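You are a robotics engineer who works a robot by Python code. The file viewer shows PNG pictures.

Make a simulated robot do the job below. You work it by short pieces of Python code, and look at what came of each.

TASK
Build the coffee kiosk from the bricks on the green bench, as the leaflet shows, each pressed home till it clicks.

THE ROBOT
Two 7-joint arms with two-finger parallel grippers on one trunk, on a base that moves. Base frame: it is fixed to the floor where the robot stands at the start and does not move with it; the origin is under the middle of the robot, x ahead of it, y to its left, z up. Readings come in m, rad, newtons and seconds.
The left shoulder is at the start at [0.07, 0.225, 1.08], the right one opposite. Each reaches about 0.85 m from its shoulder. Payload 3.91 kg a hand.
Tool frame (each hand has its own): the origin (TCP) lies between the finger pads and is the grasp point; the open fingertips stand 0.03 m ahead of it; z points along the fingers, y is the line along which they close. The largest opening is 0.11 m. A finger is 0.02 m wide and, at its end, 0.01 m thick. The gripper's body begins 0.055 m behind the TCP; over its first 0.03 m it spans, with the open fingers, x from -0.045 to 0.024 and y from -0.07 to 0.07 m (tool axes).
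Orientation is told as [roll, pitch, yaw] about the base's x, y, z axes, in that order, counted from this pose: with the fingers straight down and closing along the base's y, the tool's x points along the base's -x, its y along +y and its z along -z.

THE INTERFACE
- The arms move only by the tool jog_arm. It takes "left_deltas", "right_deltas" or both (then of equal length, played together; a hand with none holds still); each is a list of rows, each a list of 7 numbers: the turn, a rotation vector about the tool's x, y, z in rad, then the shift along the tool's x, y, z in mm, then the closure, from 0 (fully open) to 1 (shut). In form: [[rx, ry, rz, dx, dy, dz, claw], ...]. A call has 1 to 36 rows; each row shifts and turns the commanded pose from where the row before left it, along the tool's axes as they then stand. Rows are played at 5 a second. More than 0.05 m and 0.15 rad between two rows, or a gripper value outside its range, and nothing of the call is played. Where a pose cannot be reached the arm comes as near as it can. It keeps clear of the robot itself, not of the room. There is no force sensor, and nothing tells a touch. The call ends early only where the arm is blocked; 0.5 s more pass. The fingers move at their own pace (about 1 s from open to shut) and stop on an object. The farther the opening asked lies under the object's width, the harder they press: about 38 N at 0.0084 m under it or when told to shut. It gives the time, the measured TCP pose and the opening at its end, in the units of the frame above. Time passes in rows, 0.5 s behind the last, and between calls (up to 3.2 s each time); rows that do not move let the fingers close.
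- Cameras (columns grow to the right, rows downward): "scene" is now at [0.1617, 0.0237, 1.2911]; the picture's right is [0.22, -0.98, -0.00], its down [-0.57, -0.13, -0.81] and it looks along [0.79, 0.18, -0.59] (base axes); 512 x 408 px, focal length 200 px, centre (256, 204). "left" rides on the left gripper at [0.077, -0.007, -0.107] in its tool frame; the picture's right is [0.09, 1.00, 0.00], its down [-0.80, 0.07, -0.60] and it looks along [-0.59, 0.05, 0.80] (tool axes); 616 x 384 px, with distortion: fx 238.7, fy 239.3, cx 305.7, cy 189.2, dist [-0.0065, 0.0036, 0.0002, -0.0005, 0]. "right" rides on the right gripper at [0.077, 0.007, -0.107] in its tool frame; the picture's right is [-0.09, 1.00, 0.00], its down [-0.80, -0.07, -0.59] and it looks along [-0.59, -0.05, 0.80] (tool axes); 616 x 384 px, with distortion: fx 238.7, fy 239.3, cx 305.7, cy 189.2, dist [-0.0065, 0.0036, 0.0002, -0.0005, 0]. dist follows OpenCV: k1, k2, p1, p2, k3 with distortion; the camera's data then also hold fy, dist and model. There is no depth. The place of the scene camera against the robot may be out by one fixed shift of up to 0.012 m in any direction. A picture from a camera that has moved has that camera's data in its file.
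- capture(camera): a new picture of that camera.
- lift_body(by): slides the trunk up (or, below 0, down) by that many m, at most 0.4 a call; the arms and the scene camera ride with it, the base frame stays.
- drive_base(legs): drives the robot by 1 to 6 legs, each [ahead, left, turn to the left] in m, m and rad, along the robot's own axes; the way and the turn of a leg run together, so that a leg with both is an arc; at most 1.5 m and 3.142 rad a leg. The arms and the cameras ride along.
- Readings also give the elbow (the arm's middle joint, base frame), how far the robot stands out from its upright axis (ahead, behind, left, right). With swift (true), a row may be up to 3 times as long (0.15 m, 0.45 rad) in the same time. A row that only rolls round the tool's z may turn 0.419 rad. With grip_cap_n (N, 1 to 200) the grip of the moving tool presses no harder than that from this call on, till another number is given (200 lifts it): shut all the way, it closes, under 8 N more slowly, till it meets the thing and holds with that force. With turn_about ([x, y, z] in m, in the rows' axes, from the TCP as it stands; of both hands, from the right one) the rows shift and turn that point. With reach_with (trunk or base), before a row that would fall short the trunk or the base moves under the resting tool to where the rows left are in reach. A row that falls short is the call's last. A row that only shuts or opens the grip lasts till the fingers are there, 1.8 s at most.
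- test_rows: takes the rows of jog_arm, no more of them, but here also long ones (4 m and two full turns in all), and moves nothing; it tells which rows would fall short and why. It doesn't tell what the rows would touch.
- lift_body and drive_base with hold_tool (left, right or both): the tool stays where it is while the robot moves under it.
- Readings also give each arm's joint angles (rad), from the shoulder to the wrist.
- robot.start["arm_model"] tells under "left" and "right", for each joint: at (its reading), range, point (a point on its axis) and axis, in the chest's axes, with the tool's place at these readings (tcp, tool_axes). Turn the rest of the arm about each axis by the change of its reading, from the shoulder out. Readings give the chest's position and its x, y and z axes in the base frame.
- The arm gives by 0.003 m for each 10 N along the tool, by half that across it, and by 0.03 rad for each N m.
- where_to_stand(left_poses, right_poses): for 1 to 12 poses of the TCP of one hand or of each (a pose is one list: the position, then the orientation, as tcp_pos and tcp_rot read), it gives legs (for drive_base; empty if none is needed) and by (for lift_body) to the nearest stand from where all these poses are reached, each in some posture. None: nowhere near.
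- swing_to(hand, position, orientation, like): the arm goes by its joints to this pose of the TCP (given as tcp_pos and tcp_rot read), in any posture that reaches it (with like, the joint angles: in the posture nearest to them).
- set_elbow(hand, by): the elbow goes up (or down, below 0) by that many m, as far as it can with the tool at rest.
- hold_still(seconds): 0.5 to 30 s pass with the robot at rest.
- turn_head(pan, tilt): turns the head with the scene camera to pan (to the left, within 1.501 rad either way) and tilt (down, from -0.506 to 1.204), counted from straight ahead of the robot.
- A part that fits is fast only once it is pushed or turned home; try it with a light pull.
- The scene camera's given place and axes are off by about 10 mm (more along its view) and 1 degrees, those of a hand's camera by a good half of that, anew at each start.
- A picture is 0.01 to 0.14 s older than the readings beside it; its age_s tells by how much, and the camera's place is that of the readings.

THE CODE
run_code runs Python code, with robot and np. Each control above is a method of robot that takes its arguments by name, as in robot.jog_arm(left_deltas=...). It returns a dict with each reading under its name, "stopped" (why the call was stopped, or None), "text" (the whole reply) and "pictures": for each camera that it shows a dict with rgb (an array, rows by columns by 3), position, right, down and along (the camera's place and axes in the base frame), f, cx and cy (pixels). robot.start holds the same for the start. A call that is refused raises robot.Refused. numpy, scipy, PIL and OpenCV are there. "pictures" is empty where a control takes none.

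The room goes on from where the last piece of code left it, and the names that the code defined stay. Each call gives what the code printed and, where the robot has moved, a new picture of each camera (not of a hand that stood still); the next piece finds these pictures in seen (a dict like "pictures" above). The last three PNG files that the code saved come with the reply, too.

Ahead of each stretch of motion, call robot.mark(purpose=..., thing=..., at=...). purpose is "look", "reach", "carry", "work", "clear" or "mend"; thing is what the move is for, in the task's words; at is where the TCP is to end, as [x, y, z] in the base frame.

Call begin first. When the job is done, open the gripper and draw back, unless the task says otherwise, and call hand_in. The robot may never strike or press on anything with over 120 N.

Request:
begin()

```text
The code runs in /workdir/runs/start0.
time: 0.0
left_tcp_pos: [0.4853, 0.1634, 1.0356]
left_tcp_rot: [-0.001, 0.002, 0.002]
left_gripper_width: 0.1101
left_joint angles: [2.48, 0.475, -2.143, 1.639, -1.461, 0.77, 2.539]
left_elbow: [0.2489, 0.3493, 1.2911]
right_tcp_pos: [0.3977, -0.1978, 1.0205]
right_tcp_rot: [-0.001, -0.001, -0.001]
right_gripper_width: 0.1101
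right_joint angles: [2.628, 0.747, -2.126, 2.051, -1.463, 0.745, 2.698]
right_elbow: [0.1928, -0.4172, 1.2766]
trunk travel left (down, up): [-0.575, 0.365]
robot x, y, heading: [-0.001, 0.0013, 0.001]
stands out: [0.537, 0.265, 0.425, 0.493]
chest position: [0.0045, -0.0001, 1.0797]
chest axes: [[1.0, 0.0, -0.0037], [0.0, 1.0, 0.0003], [0.0037, -0.0003, 1.0]]
head pan, tilt: [0.222, 0.625]
at 0 s; pictures: scene, right, left
```

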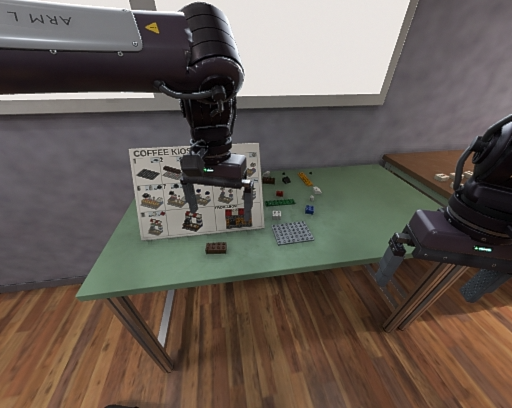

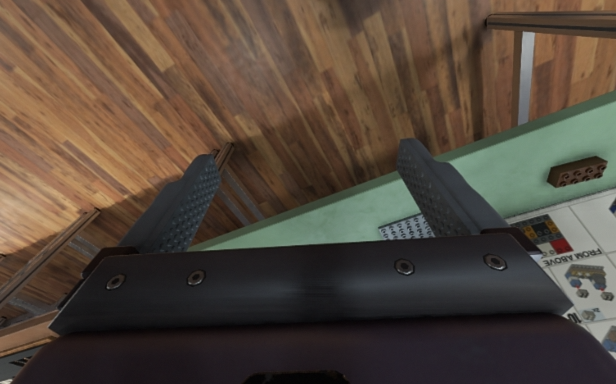

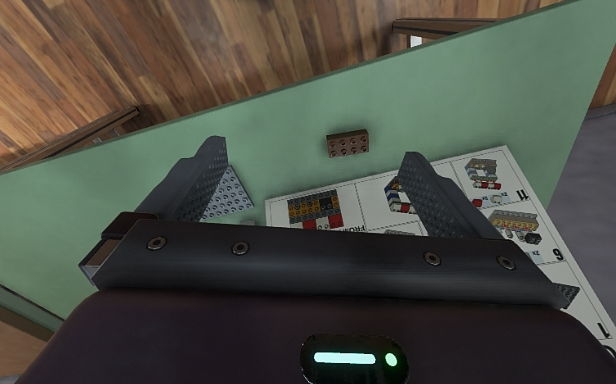

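```python
import numpy as np, cv2, json
from PIL import Image
print(robot.start.keys())
for k,v in robot.start['pictures'].items():
    print(k,{a:(b if a!='rgb' else b.shape) for a,b in v.items()})
print(robot.start['arm_model'])
def save(img,name,s=3,box=None):
    if box: img=img[box[1]:box[3],box[0]:box[2]]
    Image.fromarray(cv2.resize(img,None,fx=s,fy=s,interpolation=cv2.INTER_CUBIC)).save(name)
p=robot.start['pictures']
save(p['scene']['rgb'],'a.png',5,(110,130,390,280))
save(p['left']['rgb'],'b.png',3,(180,100,616,340))
```

```text
dict_keys(['stopped', 'text', 'time', 'left_tcp_pos', 'left_tcp_rot', 'left_gripper_width', 'left_joint angles', 'left_elbow', 'right_tcp_pos', 'right_tcp_rot', 'right_gripper_width', 'right_joint angles', 'right_elbow', 'trunk travel left (down, up)', 'robot x, y, heading', 'stands out', 'chest position', 'chest axes', 'head pan, tilt', 'pictures', 'arm_model'])
scene {'position': array([0.1617, 0.0237, 1.2911]), 'right': array([ 0.2195, -0.9756, -0.0011]), 'down': array([-0.5732, -0.1281, -0.8093]), 'along': array([ 0.7895,  0.1783, -0.5873]), 'f': 200.5, 'cx': 256.0, 'cy': 204.0, 'age_s': 0.09, 'rgb': (408, 512, 3)}
right {'position': array([ 0.3195, -0.1917,  1.1296]), 'right': array([ 0.0883,  0.9961, -0.0015]), 'down': array([ 0.8021, -0.0702,  0.5931]), 'along': array([ 0.5907, -0.0536, -0.8052]), 'f': 238.7, 'cx': 305.7, 'cy': 189.2, 'fy': 239.3, 'dist': array([-0.0065,  0.0036,  0.0002, -0.0005,  0.    ]), 'model': 'radial', 'age_s': 0.097, 'rgb': (384, 616, 3)}
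left {'position': array([0.4067, 0.156 , 1.1437]), 'right': array([-8.530e-02,  9.963e-01,  6.000e-04]), 'down': array([0.8018, 0.0683, 0.5937]), 'along': array([ 0.5915,  0.0511, -0.8047]), 'f': 238.7, 'cx': 305.7, 'cy': 189.2, 'fy': 239.3, 'dist': array([-0.0065,  0.0036,  0.0002, -0.0005,  0.    ]), 'model': 'radial', 'age_s': 0.087, 'rgb': (384, 616, 3)}
{'left': {'at': [2.47959, 0.4756, -2.14326, 1.63799, -1.46171, 0.76986, 2.53945], 'range': [[-1.15192, 2.96706], [-0.40143, 2.56563], [-2.56563, 2.56563], [0.03491, 2.51327], [-1.46608, 1.46608], [-2.00713, 2.00713], [-3.00197, 3.00197]], 'point': [[0.066, 0.1553, 0.0004], [0.066, 0.2253, 0.0004], [0.115, 0.2665, 0.0637], [0.2425, 0.3478, 0.2108], [0.4326, 0.1346, 0.2037], [0.476, 0.1642, 0.1501], [0.4763, 0.1642, 0.0951]], 'axis': [[0.0, -1.0, 0.0003], [-0.791, 0.0002, 0.6118], [-0.5439, -0.458, -0.7031], [0.5132, 0.4814, -0.7106], [-0.5873, -0.4068, -0.6997], [-0.5663, 0.8242, -0.0039], [-0.0064, 0.0003, 1.0]], 'slides': [False, False, False, False, False, False, False], 'tcp': [0.4772, 0.1641, -0.0399], 'tool_axes': [[-1.0, 0.0001, -0.0064], [0.0001, 1.0, -0.0003], [0.0064, -0.0003, -1.0]]}, 'right': {'at': [2.62794, 0.747, -2.12633, 2.05041, -1.46241, 0.74473, 2.69898], 'range': [[-1.15192, 2.96706], [-0.40143, 2.56563], [-2.56563, 2.56563], [0.03491, 2.51327], [-1.46608, 1.46608], [-2.00713, 2.00713], [-3.00197, 3.00197]], 'point': [[0.066, -0.1547, 0.0005], [0.066, -0.2247, 0.0005], [0.0982, -0.2858, 0.0582], [0.1883, -0.416, 0.1976], [0.342, -0.1753, 0.1892], [0.3883, -0.1972, 0.1344], [0.3886, -0.1972, 0.0794]], 'axis': [[0.0, -1.0, 0.0003], [0.8728, -0.0001, -0.4881], [0.3582, -0.6792, 0.6406], [-0.5666, 0.3872, 0.7274], [0.6602, -0.3149, 0.6819], [0.4289, 0.9033, 0.0019], [0.0059, -0.0007, -1.0]], 'slides':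 [False, False, False, False, False, False, False], 'tcp': [0.3894, -0.1973, -0.0556], 'tool_axes': [[-1.0, 0.0007, -0.0059], [0.0007, 1.0, -0.0007], [0.0059, -0.0007, -1.0]]}}
at 0 s; pictures: a.png, b.png
```

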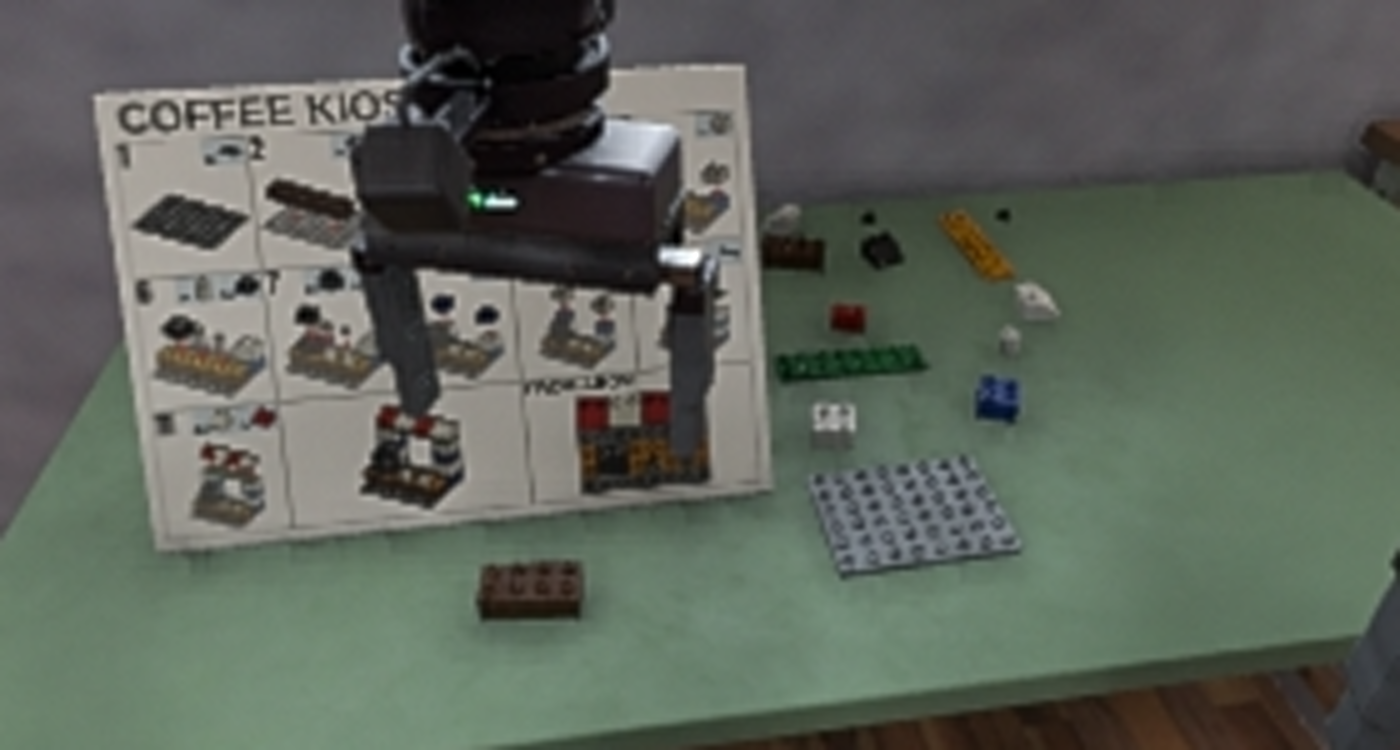

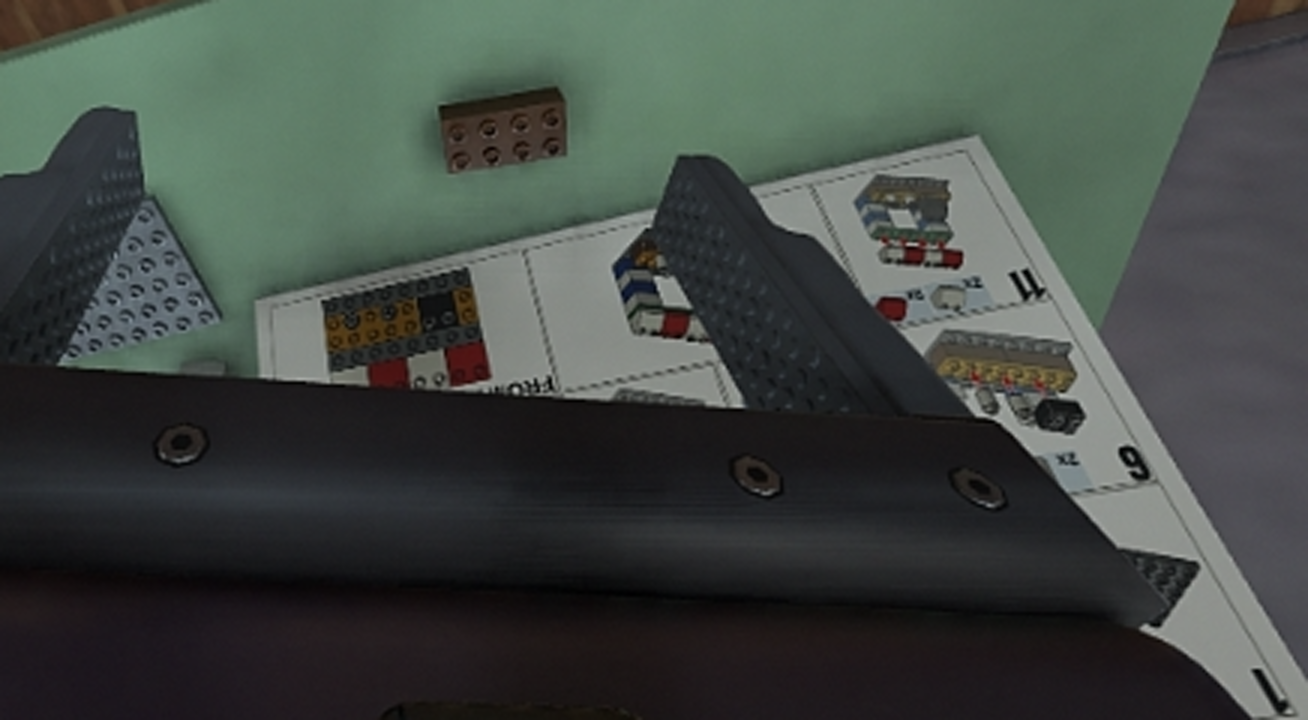

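```python
from scipy.spatial.transform import Rotation as Rot
def camR(c): return np.stack([c['right'],c['down'],c['along']],1)
def Kof(c): return np.array([[c['f'],0,c['cx']],[0,c.get('fy',c['f']),c['cy']],[0,0,1.]])
def ray(c,u,v):
    d=np.array(c.get('dist',np.zeros(5)),float)
    p=cv2.undistortPoints(np.array([[[u,v]]],float),Kof(c),d)[0,0]
    r=camR(c)@np.array([p[0],p[1],1.]); return r/np.linalg.norm(r)
def proj(c,P):
    P=np.atleast_2d(np.array(P,float)); q=(P-c['position'])@camR(c)
    d=np.array(c.get('dist',np.zeros(5)),float)
    return cv2.projectPoints(q,np.zeros(3),np.zeros(3),Kof(c),d)[0][:,0]
def onz(c,u,v,z):
    r=ray(c,u,v); return c['position']+r*(z-c['position'][2])/r[2]
def tri(obs):
    A=np.zeros((3,3));b=np.zeros(3)
    for c,u,v in obs:
        r=ray(c,u,v);M=np.eye(3)-np.outer(r,r);A+=M;b+=M@c['position']
    P=np.linalg.solve(A,b)
    return P,[np.round(proj(c,P)[0]-[u,v],1) for c,u,v in obs]
np.set_printoptions(precision=4,suppress=True,linewidth=160)
S,L,Rr=p['scene'],p['left'],p['right']
print('brown',tri([(S,216.3,245.5),(L,348,146),(Rr,581,175)]))
print('leaf bl',tri([(S,141.3,240),(L,505.6,145)]))
print('leaf br',tri([(S,264.5,228.2),(L,265.3,200)]))
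print('plate nl',tri([(S,278,245),(L,230.5,166),(Rr,378,227)]))
for z in (0.74,0.76,0.78):
  print(z,[onz(S,u,v,z) for u,v in [(77,296),(385,257),(378,164),(141.3,240),(264.5,228.2),(278,245),(314.2,240),(304.5,221),(271.6,225)]])
```

```text
brown (array([0.5704, 0.242 , 0.7997]), [array([1.8, 0.3]), array([2.8, 0.8]), array([ 1.5, -0.9])])
leaf bl (array([0.562 , 0.5279, 0.7648]), [array([1.6, 1. ]), array([4.2, 1.2])])
leaf br (array([0.6806, 0.1083, 0.8076]), [array([ 0.5, -0.7]), array([ 0.9, -1.4])])
plate nl (array([0.7428, 0.0062, 0.6715]), [array([13.6,  0.7]), array([ 0.7, 14.4]), array([ 19.8, -16.6])])
0.74 [array([0.3519, 0.5937, 0.74  ]), array([ 0.6972, -0.3084,  0.74  ]), array([ 1.5022, -0.4799,  0.74  ]), array([0.5841, 0.5608, 0.74  ]), array([0.7487, 0.1214, 0.74  ]), array([0.6714, 0.0567, 0.74  ]), array([ 0.7259, -0.0725,  0.74  ]), array([ 0.8285, -0.0339,  0.74  ]), array([0.7738, 0.0967, 0.74  ])]
0.76 [array([0.345, 0.573, 0.76 ]), array([ 0.6777, -0.2963,  0.76  ]), array([ 1.4535, -0.4617,  0.76  ]), array([0.5688, 0.5413, 0.76  ]), array([0.7274, 0.1179, 0.76  ]), array([0.6529, 0.0555, 0.76  ]), array([ 0.7054, -0.069 ,  0.76  ]), array([ 0.8043, -0.0318,  0.76  ]), array([0.7516, 0.094 , 0.76  ])]
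0.78 [array([0.3381, 0.5523, 0.78  ]), array([ 0.6583, -0.2843,  0.78  ]), array([ 1.4049, -0.4434,  0.78  ]), array([0.5534, 0.5218, 0.78  ]), array([0.7061, 0.1143, 0.78  ]), array([0.6344, 0.0543, 0.78  ]), array([ 0.6849, -0.0655,  0.78  ]), array([ 0.7801, -0.0297,  0.78  ]), array([0.7294, 0.0914, 0.78  ])]
at 0 s; pictures: none, as the robot has not moved
```

```python
from scipy.optimize import least_squares
def leafpts(x):
    x0,y0,a,W,H,t,z0=x
    e=np.array([np.sin(a),-np.cos(a),0]); n=np.array([np.cos(a),np.sin(a),0]); up=n*np.sin(t)+np.array([0,0,np.cos(t)])
    o=np.array([x0,y0,z0]); return np.array([o,o+W*e,o+W*e+H*up,o+H*up])
def res(x):
    P=leafpts(x)
    r=list((proj(S,P)-np.array([[141.3,240],[264.5,228.2],[259,143],[129,149]])).ravel())
    r+=list((proj(L,P[:2])-np.array([[505.6,145],[265.3,200]])).ravel())
    return r
s=least_squares(res,[0.55,0.52,0.365,0.43,0.3,0.4,0.78]);print(s.x,np.round(s.fun,1));print(leafpts(s.x))
for n,(u,v) in dict(brown=(216,249),white=(276.6,216),blue=(309.5,211),green=(280,203),red=(279.6,194.5),cup=(311.8,199),wslope=(317,192),orange=(305,179),blk=(286.5,181),b1=(283.7,174),b2=(310.7,173.5),brown2=(269,181.5),w2=(267,174)).items():
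    print(n,onz(S,u,v,0.785))
c=robot.capture(camera='scene'); print(c.keys()); 
save(c['pictures']['scene']['rgb'],'a.png',3)
```

```text
[0.5527 0.5064 0.3665 0.4275 0.3078 0.4631 0.7808] [ 3.7  0.7  1.9  0.1  2.3 -0.5  0.8  0.2  1.9 -0.6  2.4  0. ]
[[0.5527 0.5064 0.7808]
 [0.7059 0.1073 0.7808]
 [0.8342 0.1566 1.0562]
 [0.681  0.5557 1.0562]]
brown [0.568  0.2503 0.785 ]
white [0.7807 0.0797 0.785 ]
blue [ 0.8422 -0.0474  0.785 ]
green [0.8719 0.0776 0.785 ]
red [0.9382 0.0878 0.785 ]
cup [ 0.9331 -0.0566  0.785 ]
wslope [ 0.9976 -0.0803  0.785 ]
orange [ 1.1129 -0.0222  0.785 ]
blk [1.071  0.0693 0.785 ]
b1 [1.1445 0.0917 0.785 ]
b2 [ 1.1822 -0.0508  0.785 ]
brown2 [1.0464 0.1556 0.785 ]
w2 [1.1248 0.1799 0.785 ]
dict_keys(['stopped', 'text', 'taken', 'pictures'])
at 0 s; pictures: a.png
```

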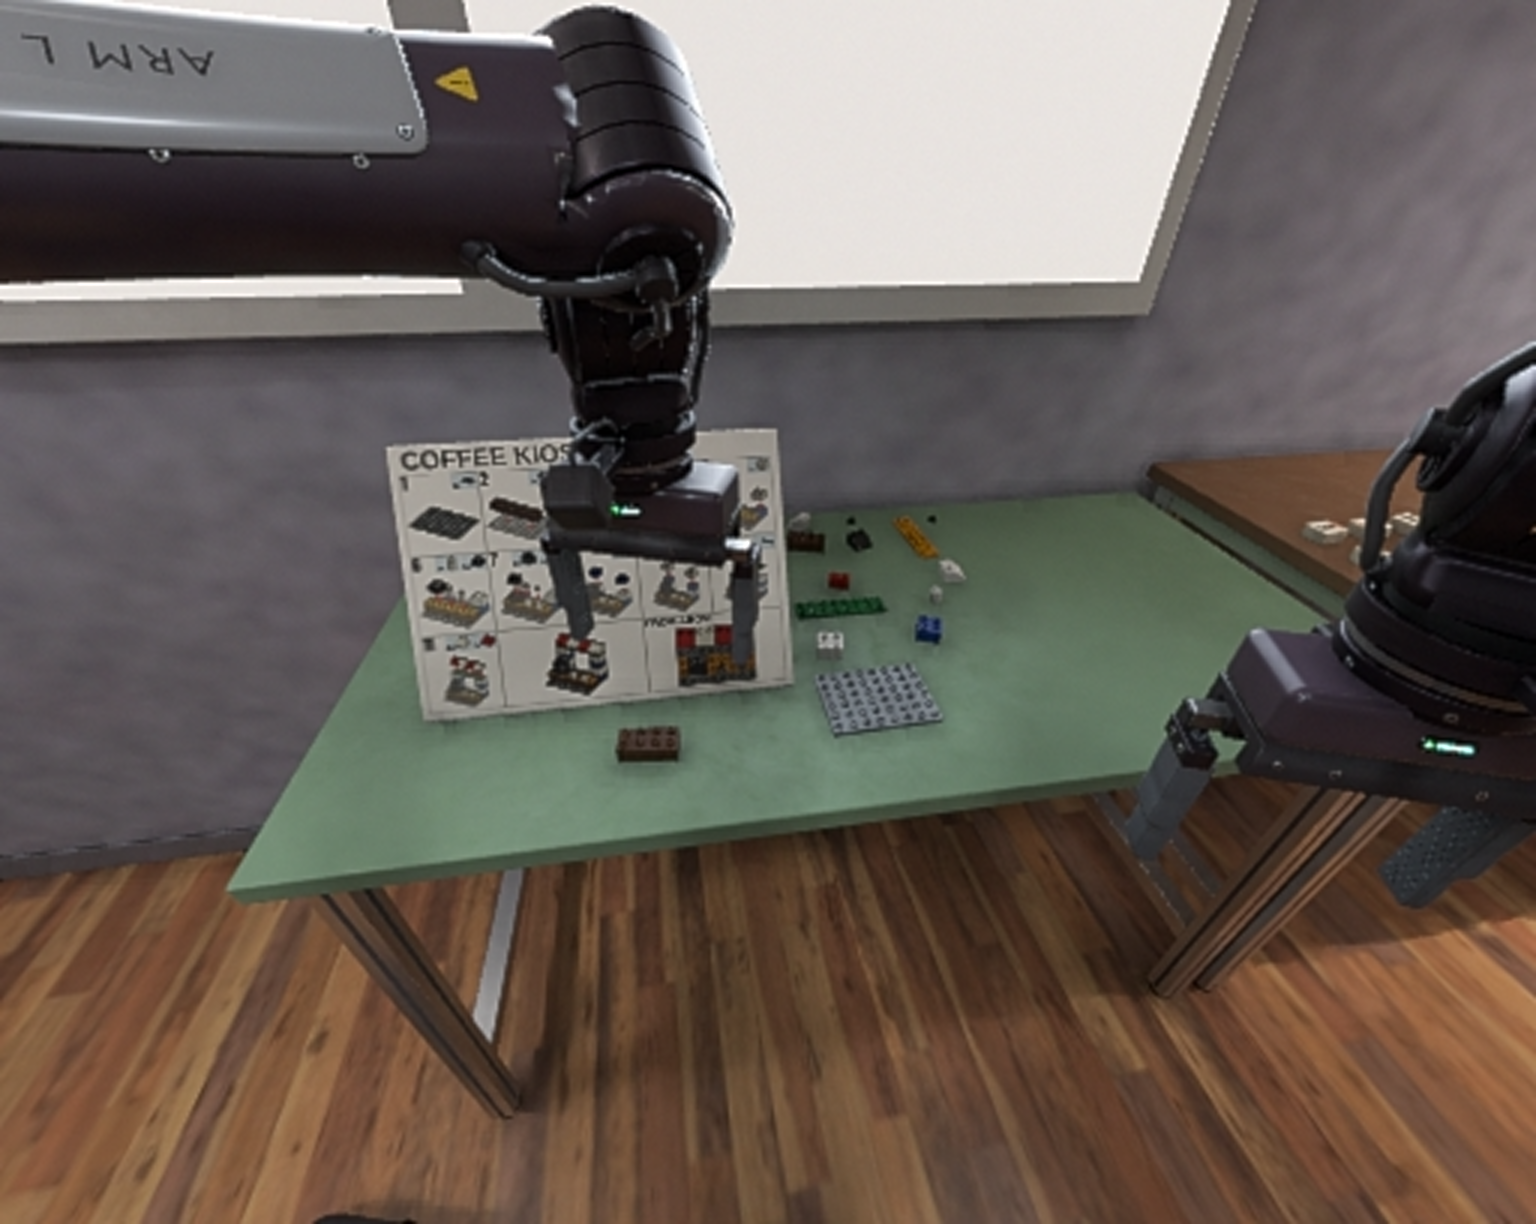

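```python
R0=np.diag([-1.,1,-1])
def RPY(r): return Rot.from_euler('xyz',r).as_matrix()@R0
def toRPY(R): return Rot.from_matrix(R@R0.T).as_euler('xyz')
last={}
def upd(r):
    for k,v in r.items():
        if k not in('text','pictures'): last[k]=v
    return r
upd(robot.start)
def meas(h): return np.array(last[h+'_tcp_pos'],float),RPY(last[h+'_tcp_rot'])
cmd={h:meas(h) for h in('left','right')}
claw={'left':0.,'right':0.}
def path(h,wps,c=None,v=0.04,w=0.12,blend=0.03,cfrac=(0,1),start=None,ease=True,nmin=1):
    # wps: list of (pos,R); returns poses & claws sampled per row
    p0,Rs=start if start else cmd[h]
    P=[np.array(p0,float)];Q=[Rs]
    for p_,R_ in wps:
        P.append(np.array(p_,float));Q.append(R_ if R_ is not None else Q[-1])
    dp=[];dq=[];ds=[]
    for i in range(len(P)-1):
        rv=Rot.from_matrix(Q[i].T@Q[i+1]).as_rotvec()
        T=max(np.linalg.norm(P[i+1]-P[i])/v,np.linalg.norm(rv)/w,1e-3)
        n=max(2,int(T*40))
        for k in range(n):
            dp.append(P[i]+(P[i+1]-P[i])*k/n);dq.append(Q[i]@Rot.from_rotvec(rv*k/n).as_matrix());ds.append(T/n)
    dp.append(P[-1]);dq.append(Q[-1]);dp=np.array(dp);s=np.r_[0,np.cumsum(ds)]
    if len(P)>2 and blend>0:
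        hw=blend/v;sm=dp.copy()
        for i in range(len(dp)):
            h_=min(hw,s[i],s[-1]-s[i])
            if h_>0:
                ss=np.linspace(s[i]-h_,s[i]+h_,11);sm[i]=[np.interp(ss,s,dp[:,j]).mean() for j in range(3)]
        dp=sm
    Tt=s[-1]
    n=max(nmin,int(np.ceil(Tt+(1.5 if ease and Tt>1 else 0))))
    wt=np.ones(n)
    if ease and n>=3: wt[0]=0.5;wt[-1]=0.3;wt[-2]=min(wt[-2],0.7)
    t=np.cumsum(wt)/wt.sum()
    out=[];c0=claw[h];c1=c0 if c is None else c
    for ti in t:
        x=ti*Tt;i=min(np.searchsorted(s,x-1e-9),len(s)-1)
        pp=np.array([np.interp(x,s,dp[:,j]) for j in range(3)])
        cc=c1 if ti>cfrac[0] else c0
        out.append((pp,dq[i],cc))
    out[-1]=(P[-1],Q[-1],c1)
    return out
def torows(st,poses):
    p_,R_=st;rows=[]
    for pp,RR,cc in poses:
        rows.append([float(x) for x in np.r_[Rot.from_matrix(R_.T@RR).as_rotvec(),R_.T@(pp-p_)*1000,cc]]);p_,R_=pp,RR
    return rows
pics={}
def play(h,poses,quiet=False,**kw):
    rows=torows(cmd[h],poses)
    for i in range(0,len(rows),36):
        r=upd(robot.jog_arm(**{h+'_deltas':rows[i:i+36]},**kw))
        pics.update(r['pictures'])
        if r['stopped']:
            print('STOPPED',r['stopped']);print(r['text']);cmd[h]=meas(h);claw[h]=rows[min(i+35,len(rows)-1)][6];return r
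    cmd[h]=poses[-1][:2];claw[h]=poses[-1][2]
    if not quiet: show(h,len(rows))
    return r
def show(h,n=0):
    m=meas(h)
    print(h,'t=%.1f'%last['time'],'rows',n,'pos',m[0],'rot',np.array(last[h+'_tcp_rot']),'err mm',np.round((m[0]-cmd[h][0])*1000,1),'mrad',np.round(Rot.from_matrix(m[1]@cmd[h][1].T).as_rotvec()*1000,0),'w',last[h+'_gripper_width'])
def test(h,poses,start=None):
    rows=torows(start or cmd[h],poses)
    r=robot.test_rows(**{h+'_deltas':rows[:36]});print(r['text']);return r
def move(h,wps,c=None,quiet=False,kw={},**k): return play(h,path(h,wps,c,**k),quiet=quiet,**kw)
LP=leafpts(s.x);Le=(LP[1]-LP[0])/np.linalg.norm(LP[1]-LP[0]);Lu=(LP[3]-LP[0])/np.linalg.norm(LP[3]-LP[0]);Ln=np.cross(Le,Lu)
print(Ln)
CAMT={'left':np.array([0.077,-0.007,-0.107]),'right':np.array([0.077,0.007,-0.107])}
def leafview(a,b,d,pitch,yaw=0.3665-0.085):
    R=RPY([0,pitch,yaw]);cam=LP[0]+Le*a+Lu*b+Ln*d
    return cam-R@CAMT['left'],R
pv=leafview(0.214,0.175,0.225,-0.85);print(pv[0])
ps=path('left',[pv]);test('left',ps)
```

```text
[-0.8352 -0.3207  0.4467]
[0.6385 0.3057 1.0251]
every row is in reach
at 0 s; pictures: scene
```

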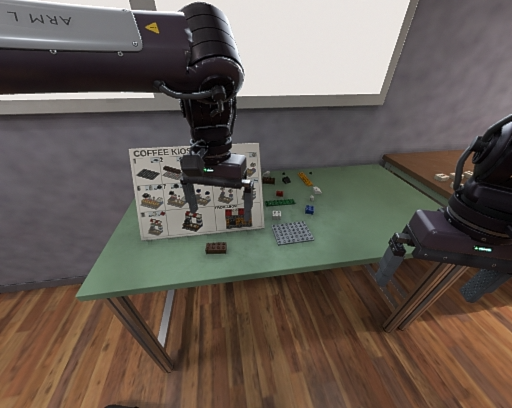

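```python
robot.mark(purpose='look',thing='leaflet',at=list(map(float,pv[0])))
r=play('left',ps)
def avg(cam,n=6):
    cs=[robot.capture(camera=cam)['pictures'][cam] for _ in range(n)]
    c=dict(cs[-1]);c['rgb']=np.mean([x['rgb'].astype(np.float32) for x in cs],0).round().astype(np.uint8);return c
def rect(c,o,e1,e2,w,h,ppm,name=None,gain=1.):
    # image of plane patch; o = top-left corner, e1 right, e2 down
    a,b=np.meshgrid(np.arange(int(w*ppm))/ppm,np.arange(int(h*ppm))/ppm)
    P=o+a[...,None]*e1+b[...,None]*e2
    q=(P-c['position'])@camR(c);x=q[...,0]/q[...,2];y=q[...,1]/q[...,2]
    d=np.array(c.get('dist',np.zeros(5)),float);r2=x*x+y*y;k=1+d[0]*r2+d[1]*r2*r2
    xd=x*k+2*d[2]*x*y+d[3]*(r2+2*x*x);yd=y*k+d[2]*(r2+2*y*y)+2*d[3]*x*y
    u=c['f']*xd+c['cx'];v=c.get('fy',c['f'])*yd+c['cy'];u[q[...,2]<0]=-9
    im=cv2.remap(c['rgb'],u.astype(np.float32),v.astype(np.float32),cv2.INTER_CUBIC)
    im=np.clip(im.astype(float)*gain,0,255).astype(np.uint8)
    if name: Image.fromarray(im).save(name)
    return im
V1=avg('left')
rect(V1,LP[3]-0.01*Le+0.01*Lu,Le,-Lu,0.45,0.33,3400,'a.png',1.2);
```

```text
left t=2.9 rows 9 pos [0.6379 0.3065 1.0266] rot [ 0.005 -0.849  0.277] err mm [-0.6  0.8  1.5] mrad [ 3.  2. -1.] w 0.1101
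at 3 s; pictures: scene, left, a.png
```

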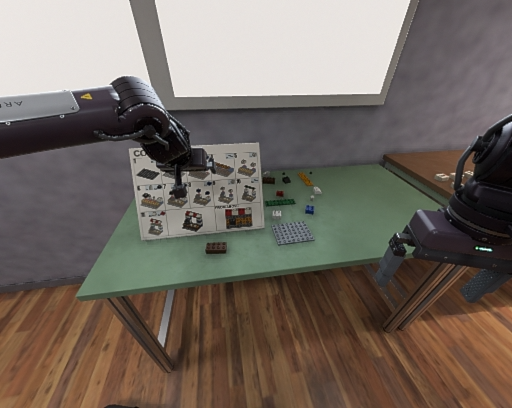

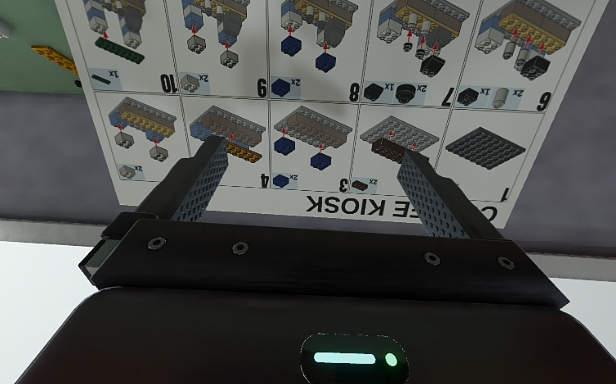

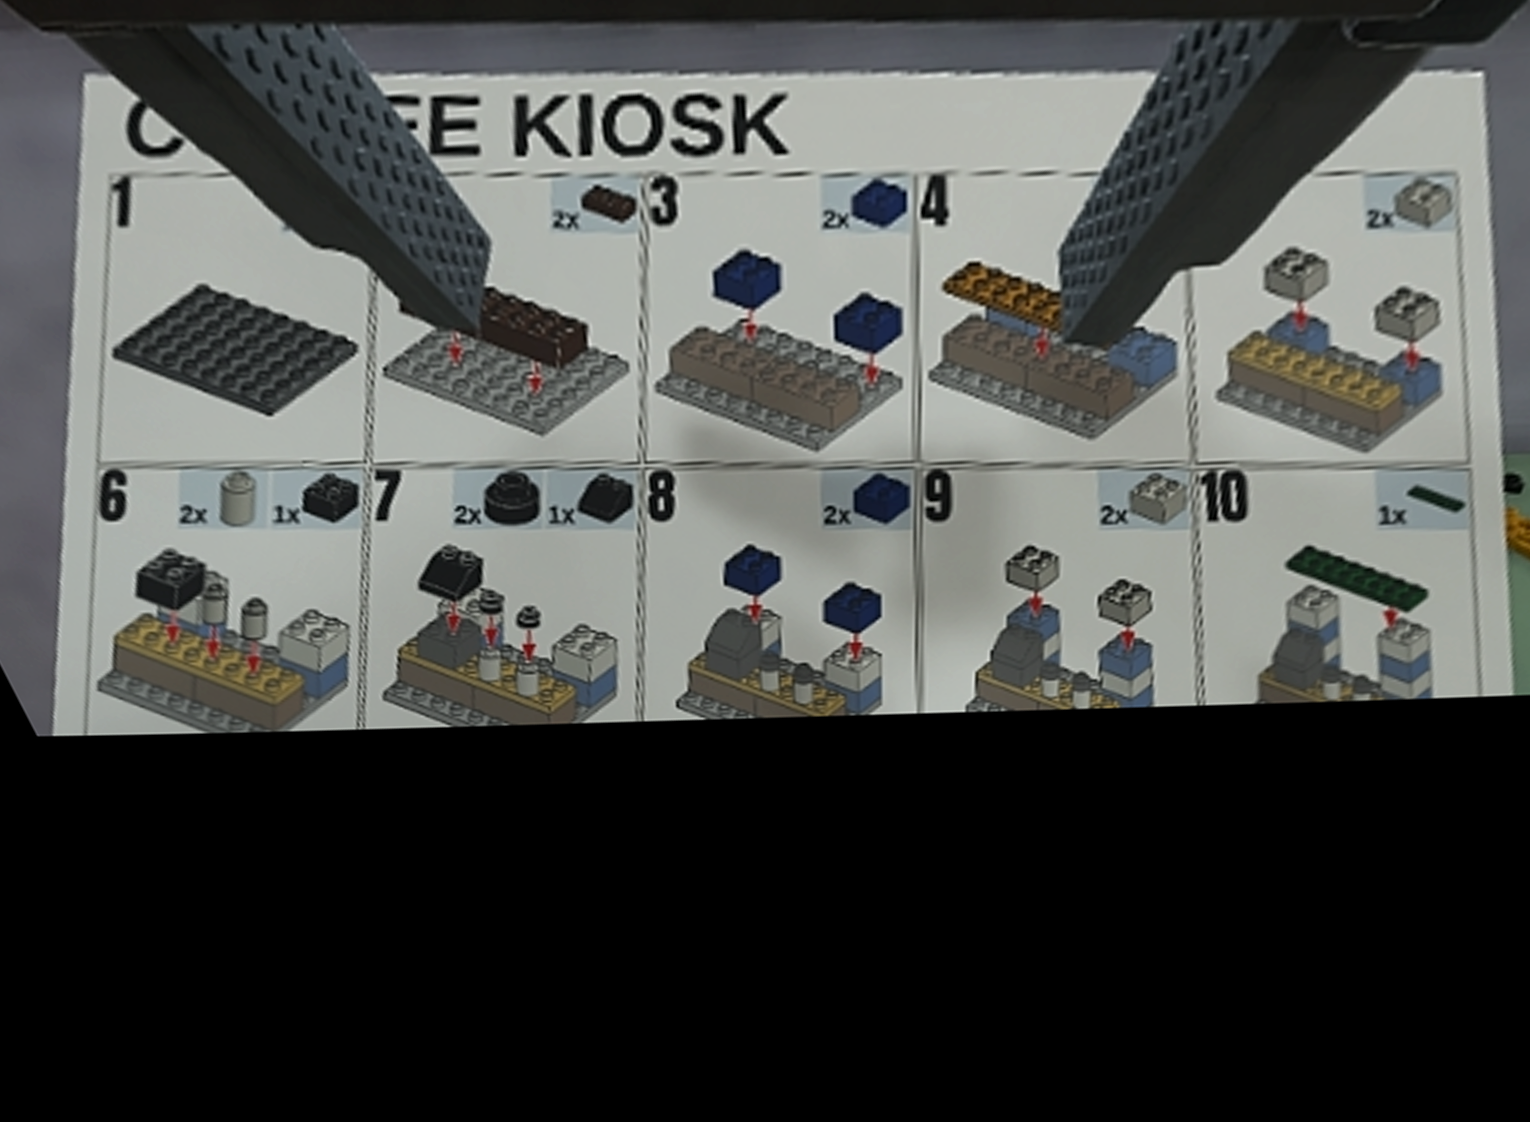

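```python
pv=leafview(0.222,0.062,0.205,-0.83);print(pv[0],(pv[0]-LP[0])@Ln)
robot.mark(purpose='look',thing='leaflet',at=list(map(float,pv[0])))
r=move('left',[pv])
V2=avg('left')
rect(V2,LP[0]-0.01*Le+0.21*Lu,Le,-Lu,0.45,0.22,3400,'a.png',1.2);
```

```text
[0.6107 0.2865 0.9125] 0.08088078422216409
left t=4.9 rows 5 pos [0.6087 0.2865 0.915 ] rot [ 0.006 -0.838  0.276] err mm [-2.   0.   2.5] mrad [ 6. -7. -1.] w 0.1101
at 5 s; pictures: scene, left, a.png
```

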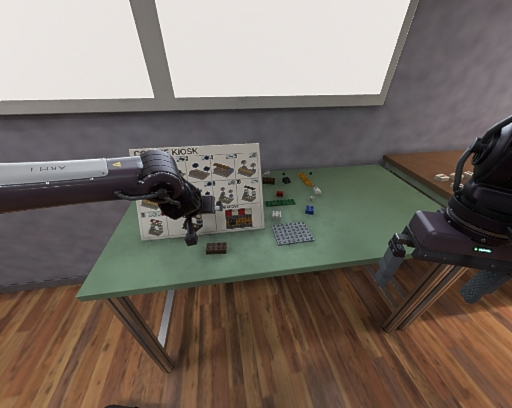

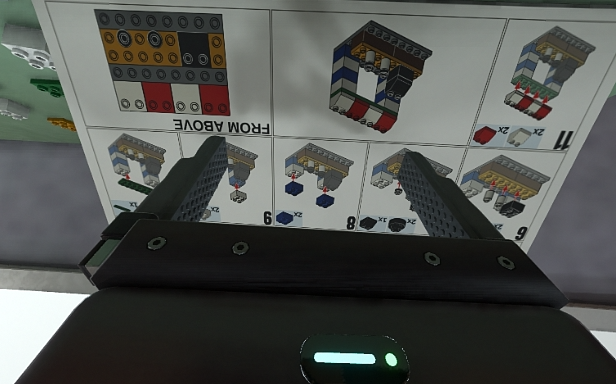

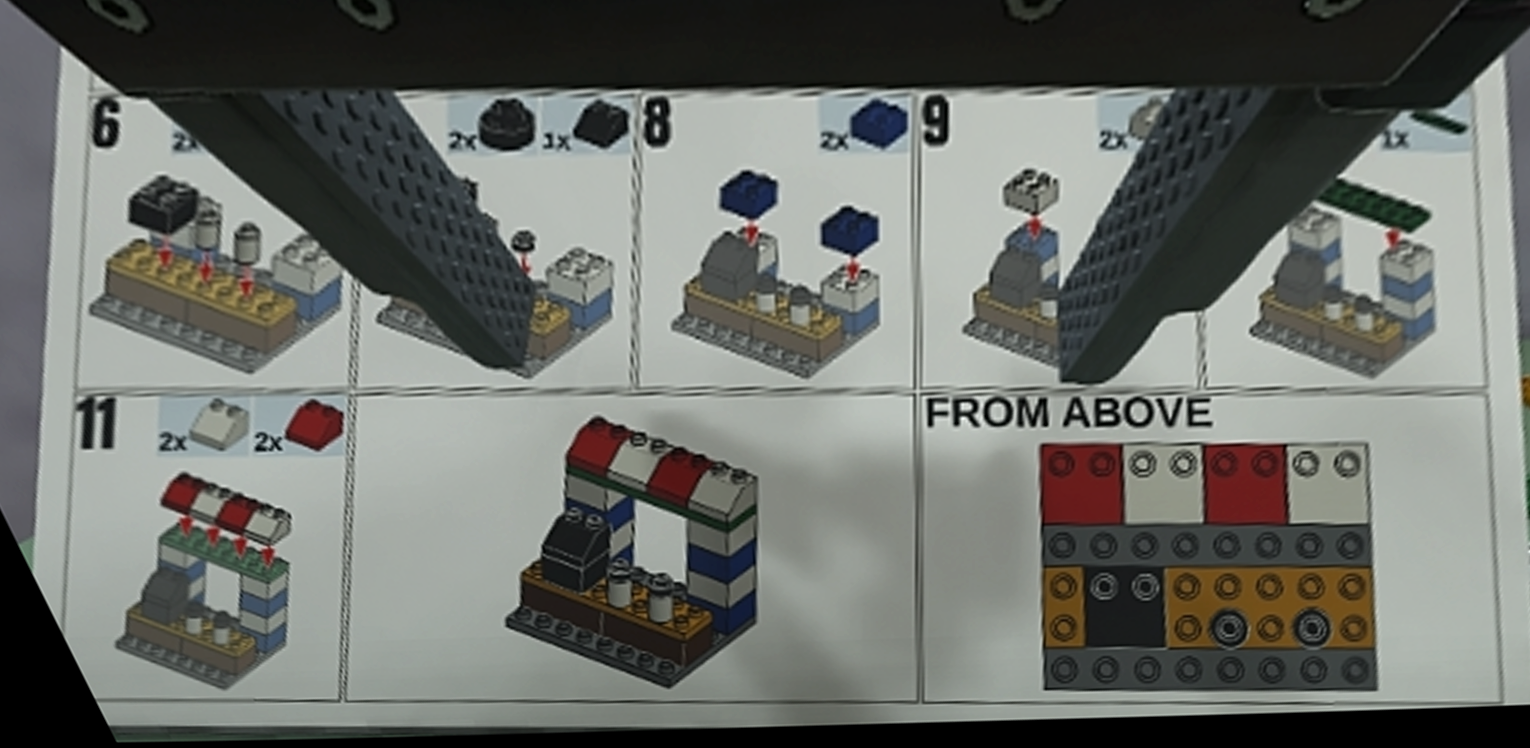

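```python
rect(V2,LP[0]+0.12*Le+0.10*Lu,Le,-Lu,0.29,0.105,5200,'a.png',1.4);
rect(V1,LP[3]+0.09*Le-0.035*Lu,Le,-Lu,0.34,0.095,4500,'b.png',1.4);
rect(V1,LP[3]+0.01*Le-0.12*Lu,Le,-Lu,0.26,0.09,5800,'c.png',1.4);
```

```text
at 5 s; pictures: a.png, b.png, c.png
```

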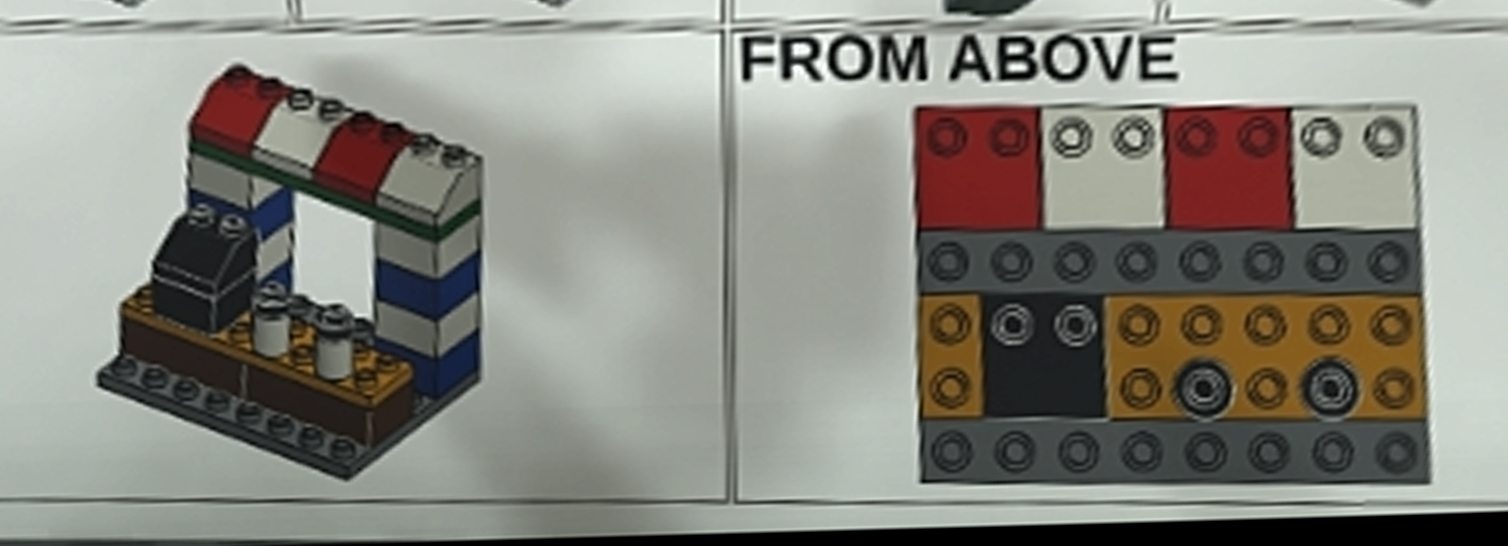

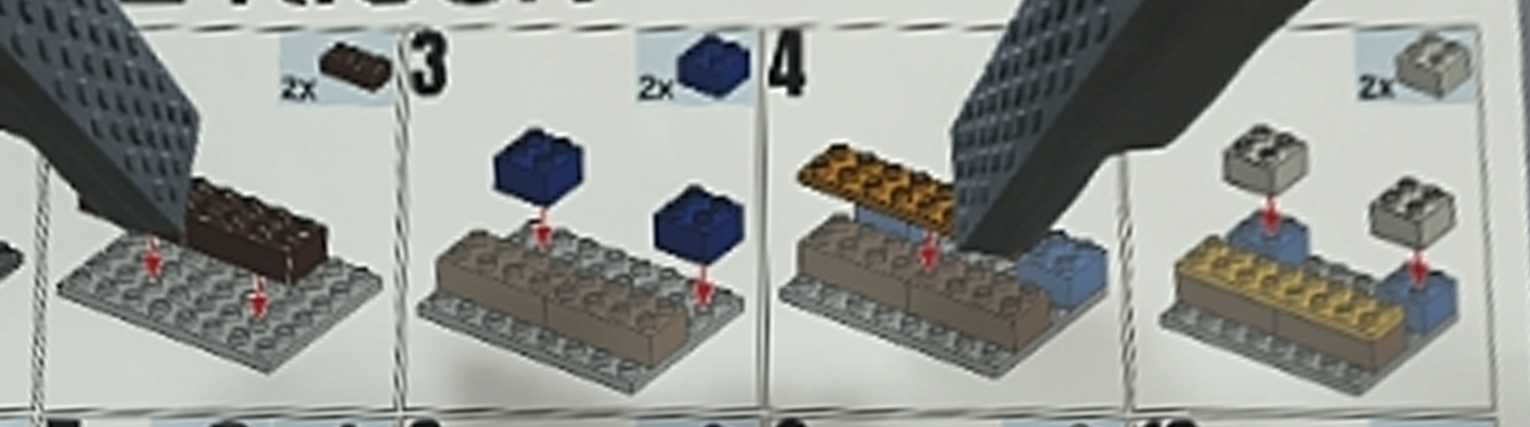

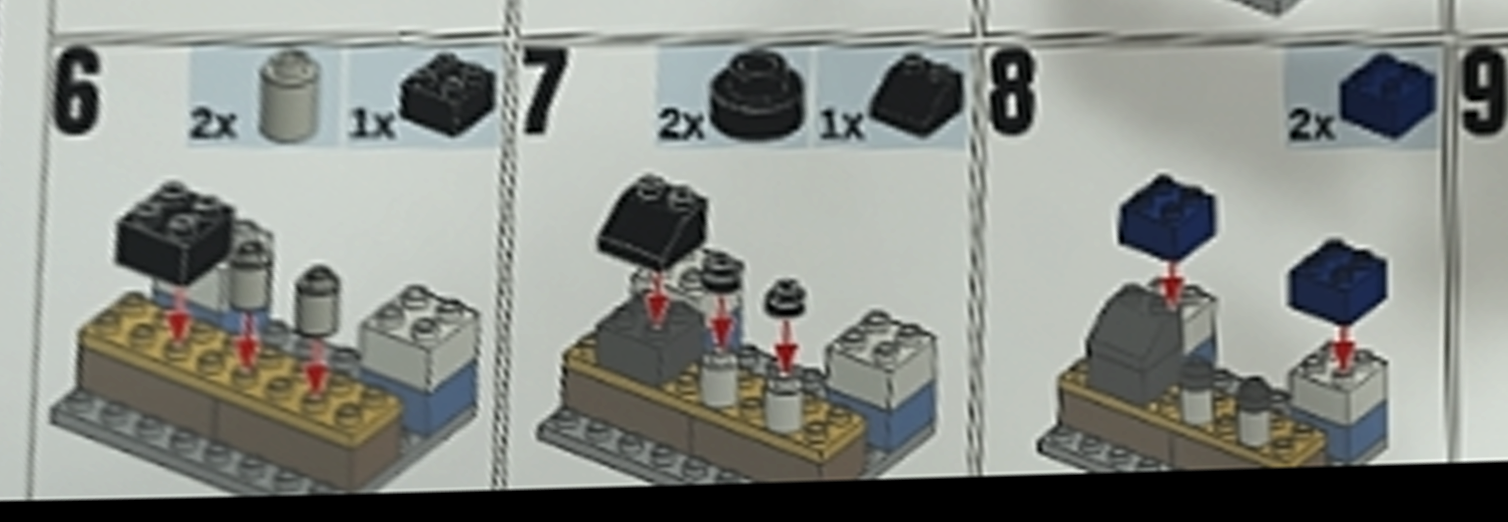

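```python
TH=0.3665
nn=np.array([np.cos(TH),np.sin(TH),0]);ll=np.array([-np.sin(TH),np.cos(TH),0]);zz=np.array([0,0,1.])
def T(P): P=np.array(P);return np.stack([P@nn,P@ll,P[...,2]],-1)
def W(N,Y,z): return N*nn+Y*ll+z*zz
for n,(u,v) in dict(legL=(170,371),legR=(386,331),legR2=(400,330),wall=(0,293),wall2=(75,283),blk=(120,404),barL=(160,345),barL2=(170,290)).items(): print(n,onz(S,u,v,0),T(onz(S,u,v,0)))
robot.mark(purpose='look',thing='green bench',at=list(map(float,cmd['left'][0])))
r=upd(robot.turn_head(pan=0.0,tilt=1.2));print(r['text'])
S2=avg('scene',3);save(S2['rgb'],'a.png',2.5)
```

```text
legL [0.3848 0.5255 0.    ] [0.5476 0.3527 0.    ]
legR [ 0.8289 -0.6043  0.    ] [ 0.5572 -0.8612  0.    ]
legR2 [ 0.8527 -0.6861  0.    ] [ 0.5502 -0.9461  0.    ]
wall [0.5098 1.8912 0.    ] [1.1536 1.5829 0.    ]
wall2 [0.683  1.4622 0.    ] [1.1617 1.1204 0.    ]
blk [0.2255 0.6835 0.    ] [0.4554 0.5573 0.    ]
barL [0.4759 0.644  0.    ] [0.6751 0.4307 0.    ]
barL2 [ 0.7831  0.7727 -0.    ] [ 1.008   0.4408 -0.    ]
time: 6.3
left_tcp_pos: [0.6087, 0.2866, 0.915]
left_tcp_rot: [0.006, -0.838, 0.276]
left_gripper_width: 0.1101
left_joint angles: [2.065, 0.932, -2.096, 1.894, -1.042, -0.545, 2.705]
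left_elbow: [0.2447, 0.4562, 1.1641]
right_tcp_pos: [0.3974, -0.1974, 1.0205]
right_tcp_rot: [-0.001, -0.001, -0.001]
right_gripper_width: 0.1101
right_joint angles: [2.625, 0.749, -2.128, 2.054, -1.461, 0.742, 2.702]
right_elbow: [0.1936, -0.4164, 1.2801]
trunk travel left (down, up): [-0.575, 0.365]
robot x, y, heading: [-0.001, 0.0013, 0.001]
stands out: [0.654, 0.265, 0.534, 0.493]
chest position: [0.0043, -0.0001, 1.0816]
chest axes: [[1.0, 0.0, -0.0038], [0.0, 1.0, -0.0003], [0.0038, 0.0003, 1.0]]
head pan, tilt: [0.0, 1.199]
at 6 s; pictures: scene, a.png
```

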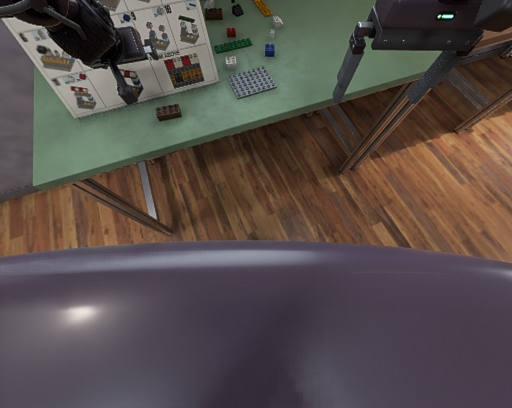

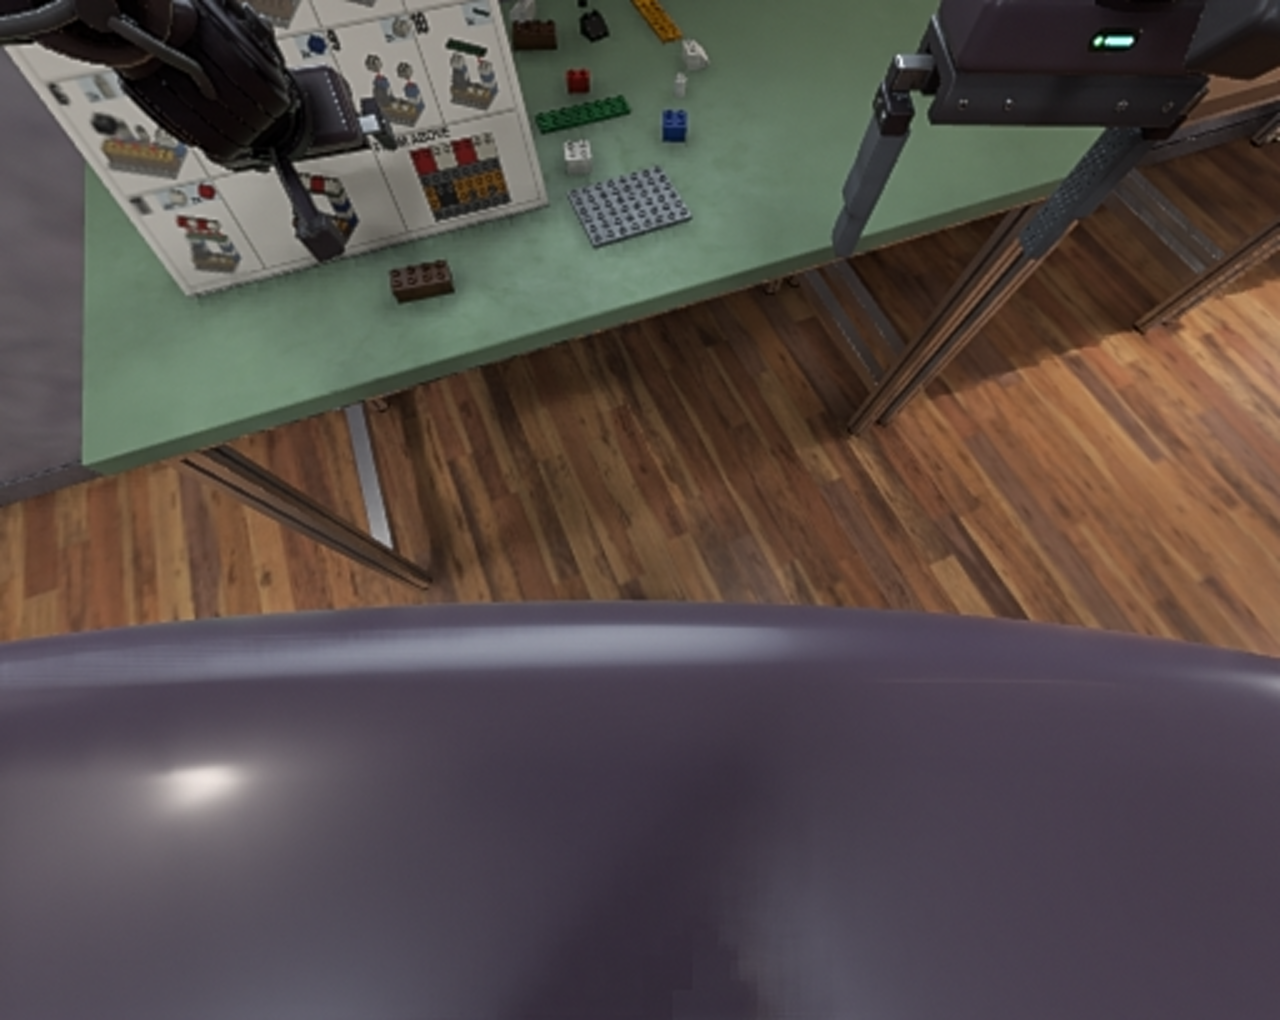

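```python
def pose(N,Y,z,r=0,p=0,y=0): return [float(a) for a in np.r_[W(N,Y,z),r,p,y+TH]]
def wts(**k):
    r=robot.where_to_stand(**k);print(r['text'].replace('\n',' | '))
    if r.get('legs'):
        x,y,a=last['robot x, y, heading']
        for dx,dy,da in r['legs']:
            if abs(da)>1e-6:
                sx=np.sin(da)/da;cx=(1-np.cos(da))/da
                ex,ey=dx*sx-dy*cx,dx*cx+dy*sx
            else: ex,ey=dx,dy
            x+=ex*np.cos(a)-ey*np.sin(a);y+=ex*np.sin(a)+ey*np.cos(a);a+=da
        print('   -> stand N,Y',T(np.array([x,y,0]))[:2],'rel heading',a-TH)
    return r
wts(right_poses=[pose(0.665,-0.242,0.82)]);
wts(right_poses=[pose(1.086,-0.47,0.812)]);
wts(right_poses=[pose(1.115,-0.235,0.812)]);
wts(right_poses=[pose(1.115,-0.235,0.812),pose(1.086,-0.47,0.812),pose(0.665,-0.242,0.82)]);
wts(left_poses=[pose(1.115,-0.235,0.812)]);
wts(right_poses=[pose(1.115,-0.235,0.812,0,-0.5)]);
wts(right_poses=[pose(0.95,-0.235,0.812)]);
```

```text
legs: [[0.15, 0.075, 0.0]] | by: 0.0
   -> stand N,Y [0.1664 0.018 ] rel heading -0.3655
legs: [[0.6, -0.075, 0.0], [0.0, 0.0, 0.262]] | by: 0.0
   -> stand N,Y [ 0.5331 -0.2829] rel heading -0.10349999999999998
legs: [[0.525, 0.15, 0.0], [0.0, 0.0, 0.262]] | by: 0.0
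   -> stand N,Y [ 0.5435 -0.046 ] rel heading -0.10349999999999998
legs: [[0.6, -0.225, 0.0], [0.0, 0.0, 1.047]] | by: 0.0
   -> stand N,Y [ 0.4795 -0.423 ] rel heading 0.6814999999999998
legs: [[0.525, -0.075, 0.0]] | by: 0.0
   -> stand N,Y [ 0.463  -0.2561] rel heading -0.3655
legs: [[0.45, 0.15, 0.0], [0.0, 0.0, 0.262]] | by: 0.0
   -> stand N,Y [ 0.4734 -0.0192] rel heading -0.10349999999999998
legs: [[0.45, 0.15, 0.0]] | by: 0.0
   -> stand N,Y [ 0.4734 -0.0192] rel heading -0.3655
at 6 s; pictures: scene
```

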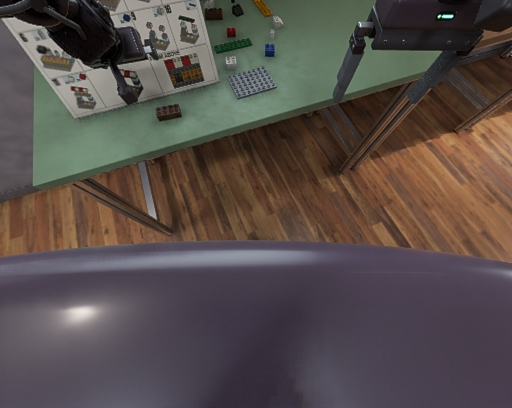

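```python
pv=(np.array([0.36,0.30,1.13]),RPY([0,0.45,-0.25]))
ps=path('left',[(np.array([0.50,0.29,1.0]),RPY([0,-0.35,0.1])),pv]);print(len(ps));test('left',ps);
```

```text
14
left hand would fall short: row 9, 10, 11, 12, 13, 14 (row 9: joint 3, 5 at its end (1 is at the shoulder); short by 0.006 m and 0.035 rad; the last pose is in reach with the trunk moved by 0.05 m; with reach_with the robot looks for a place from which the rows are in reach)
at 6 s; pictures: scene
```

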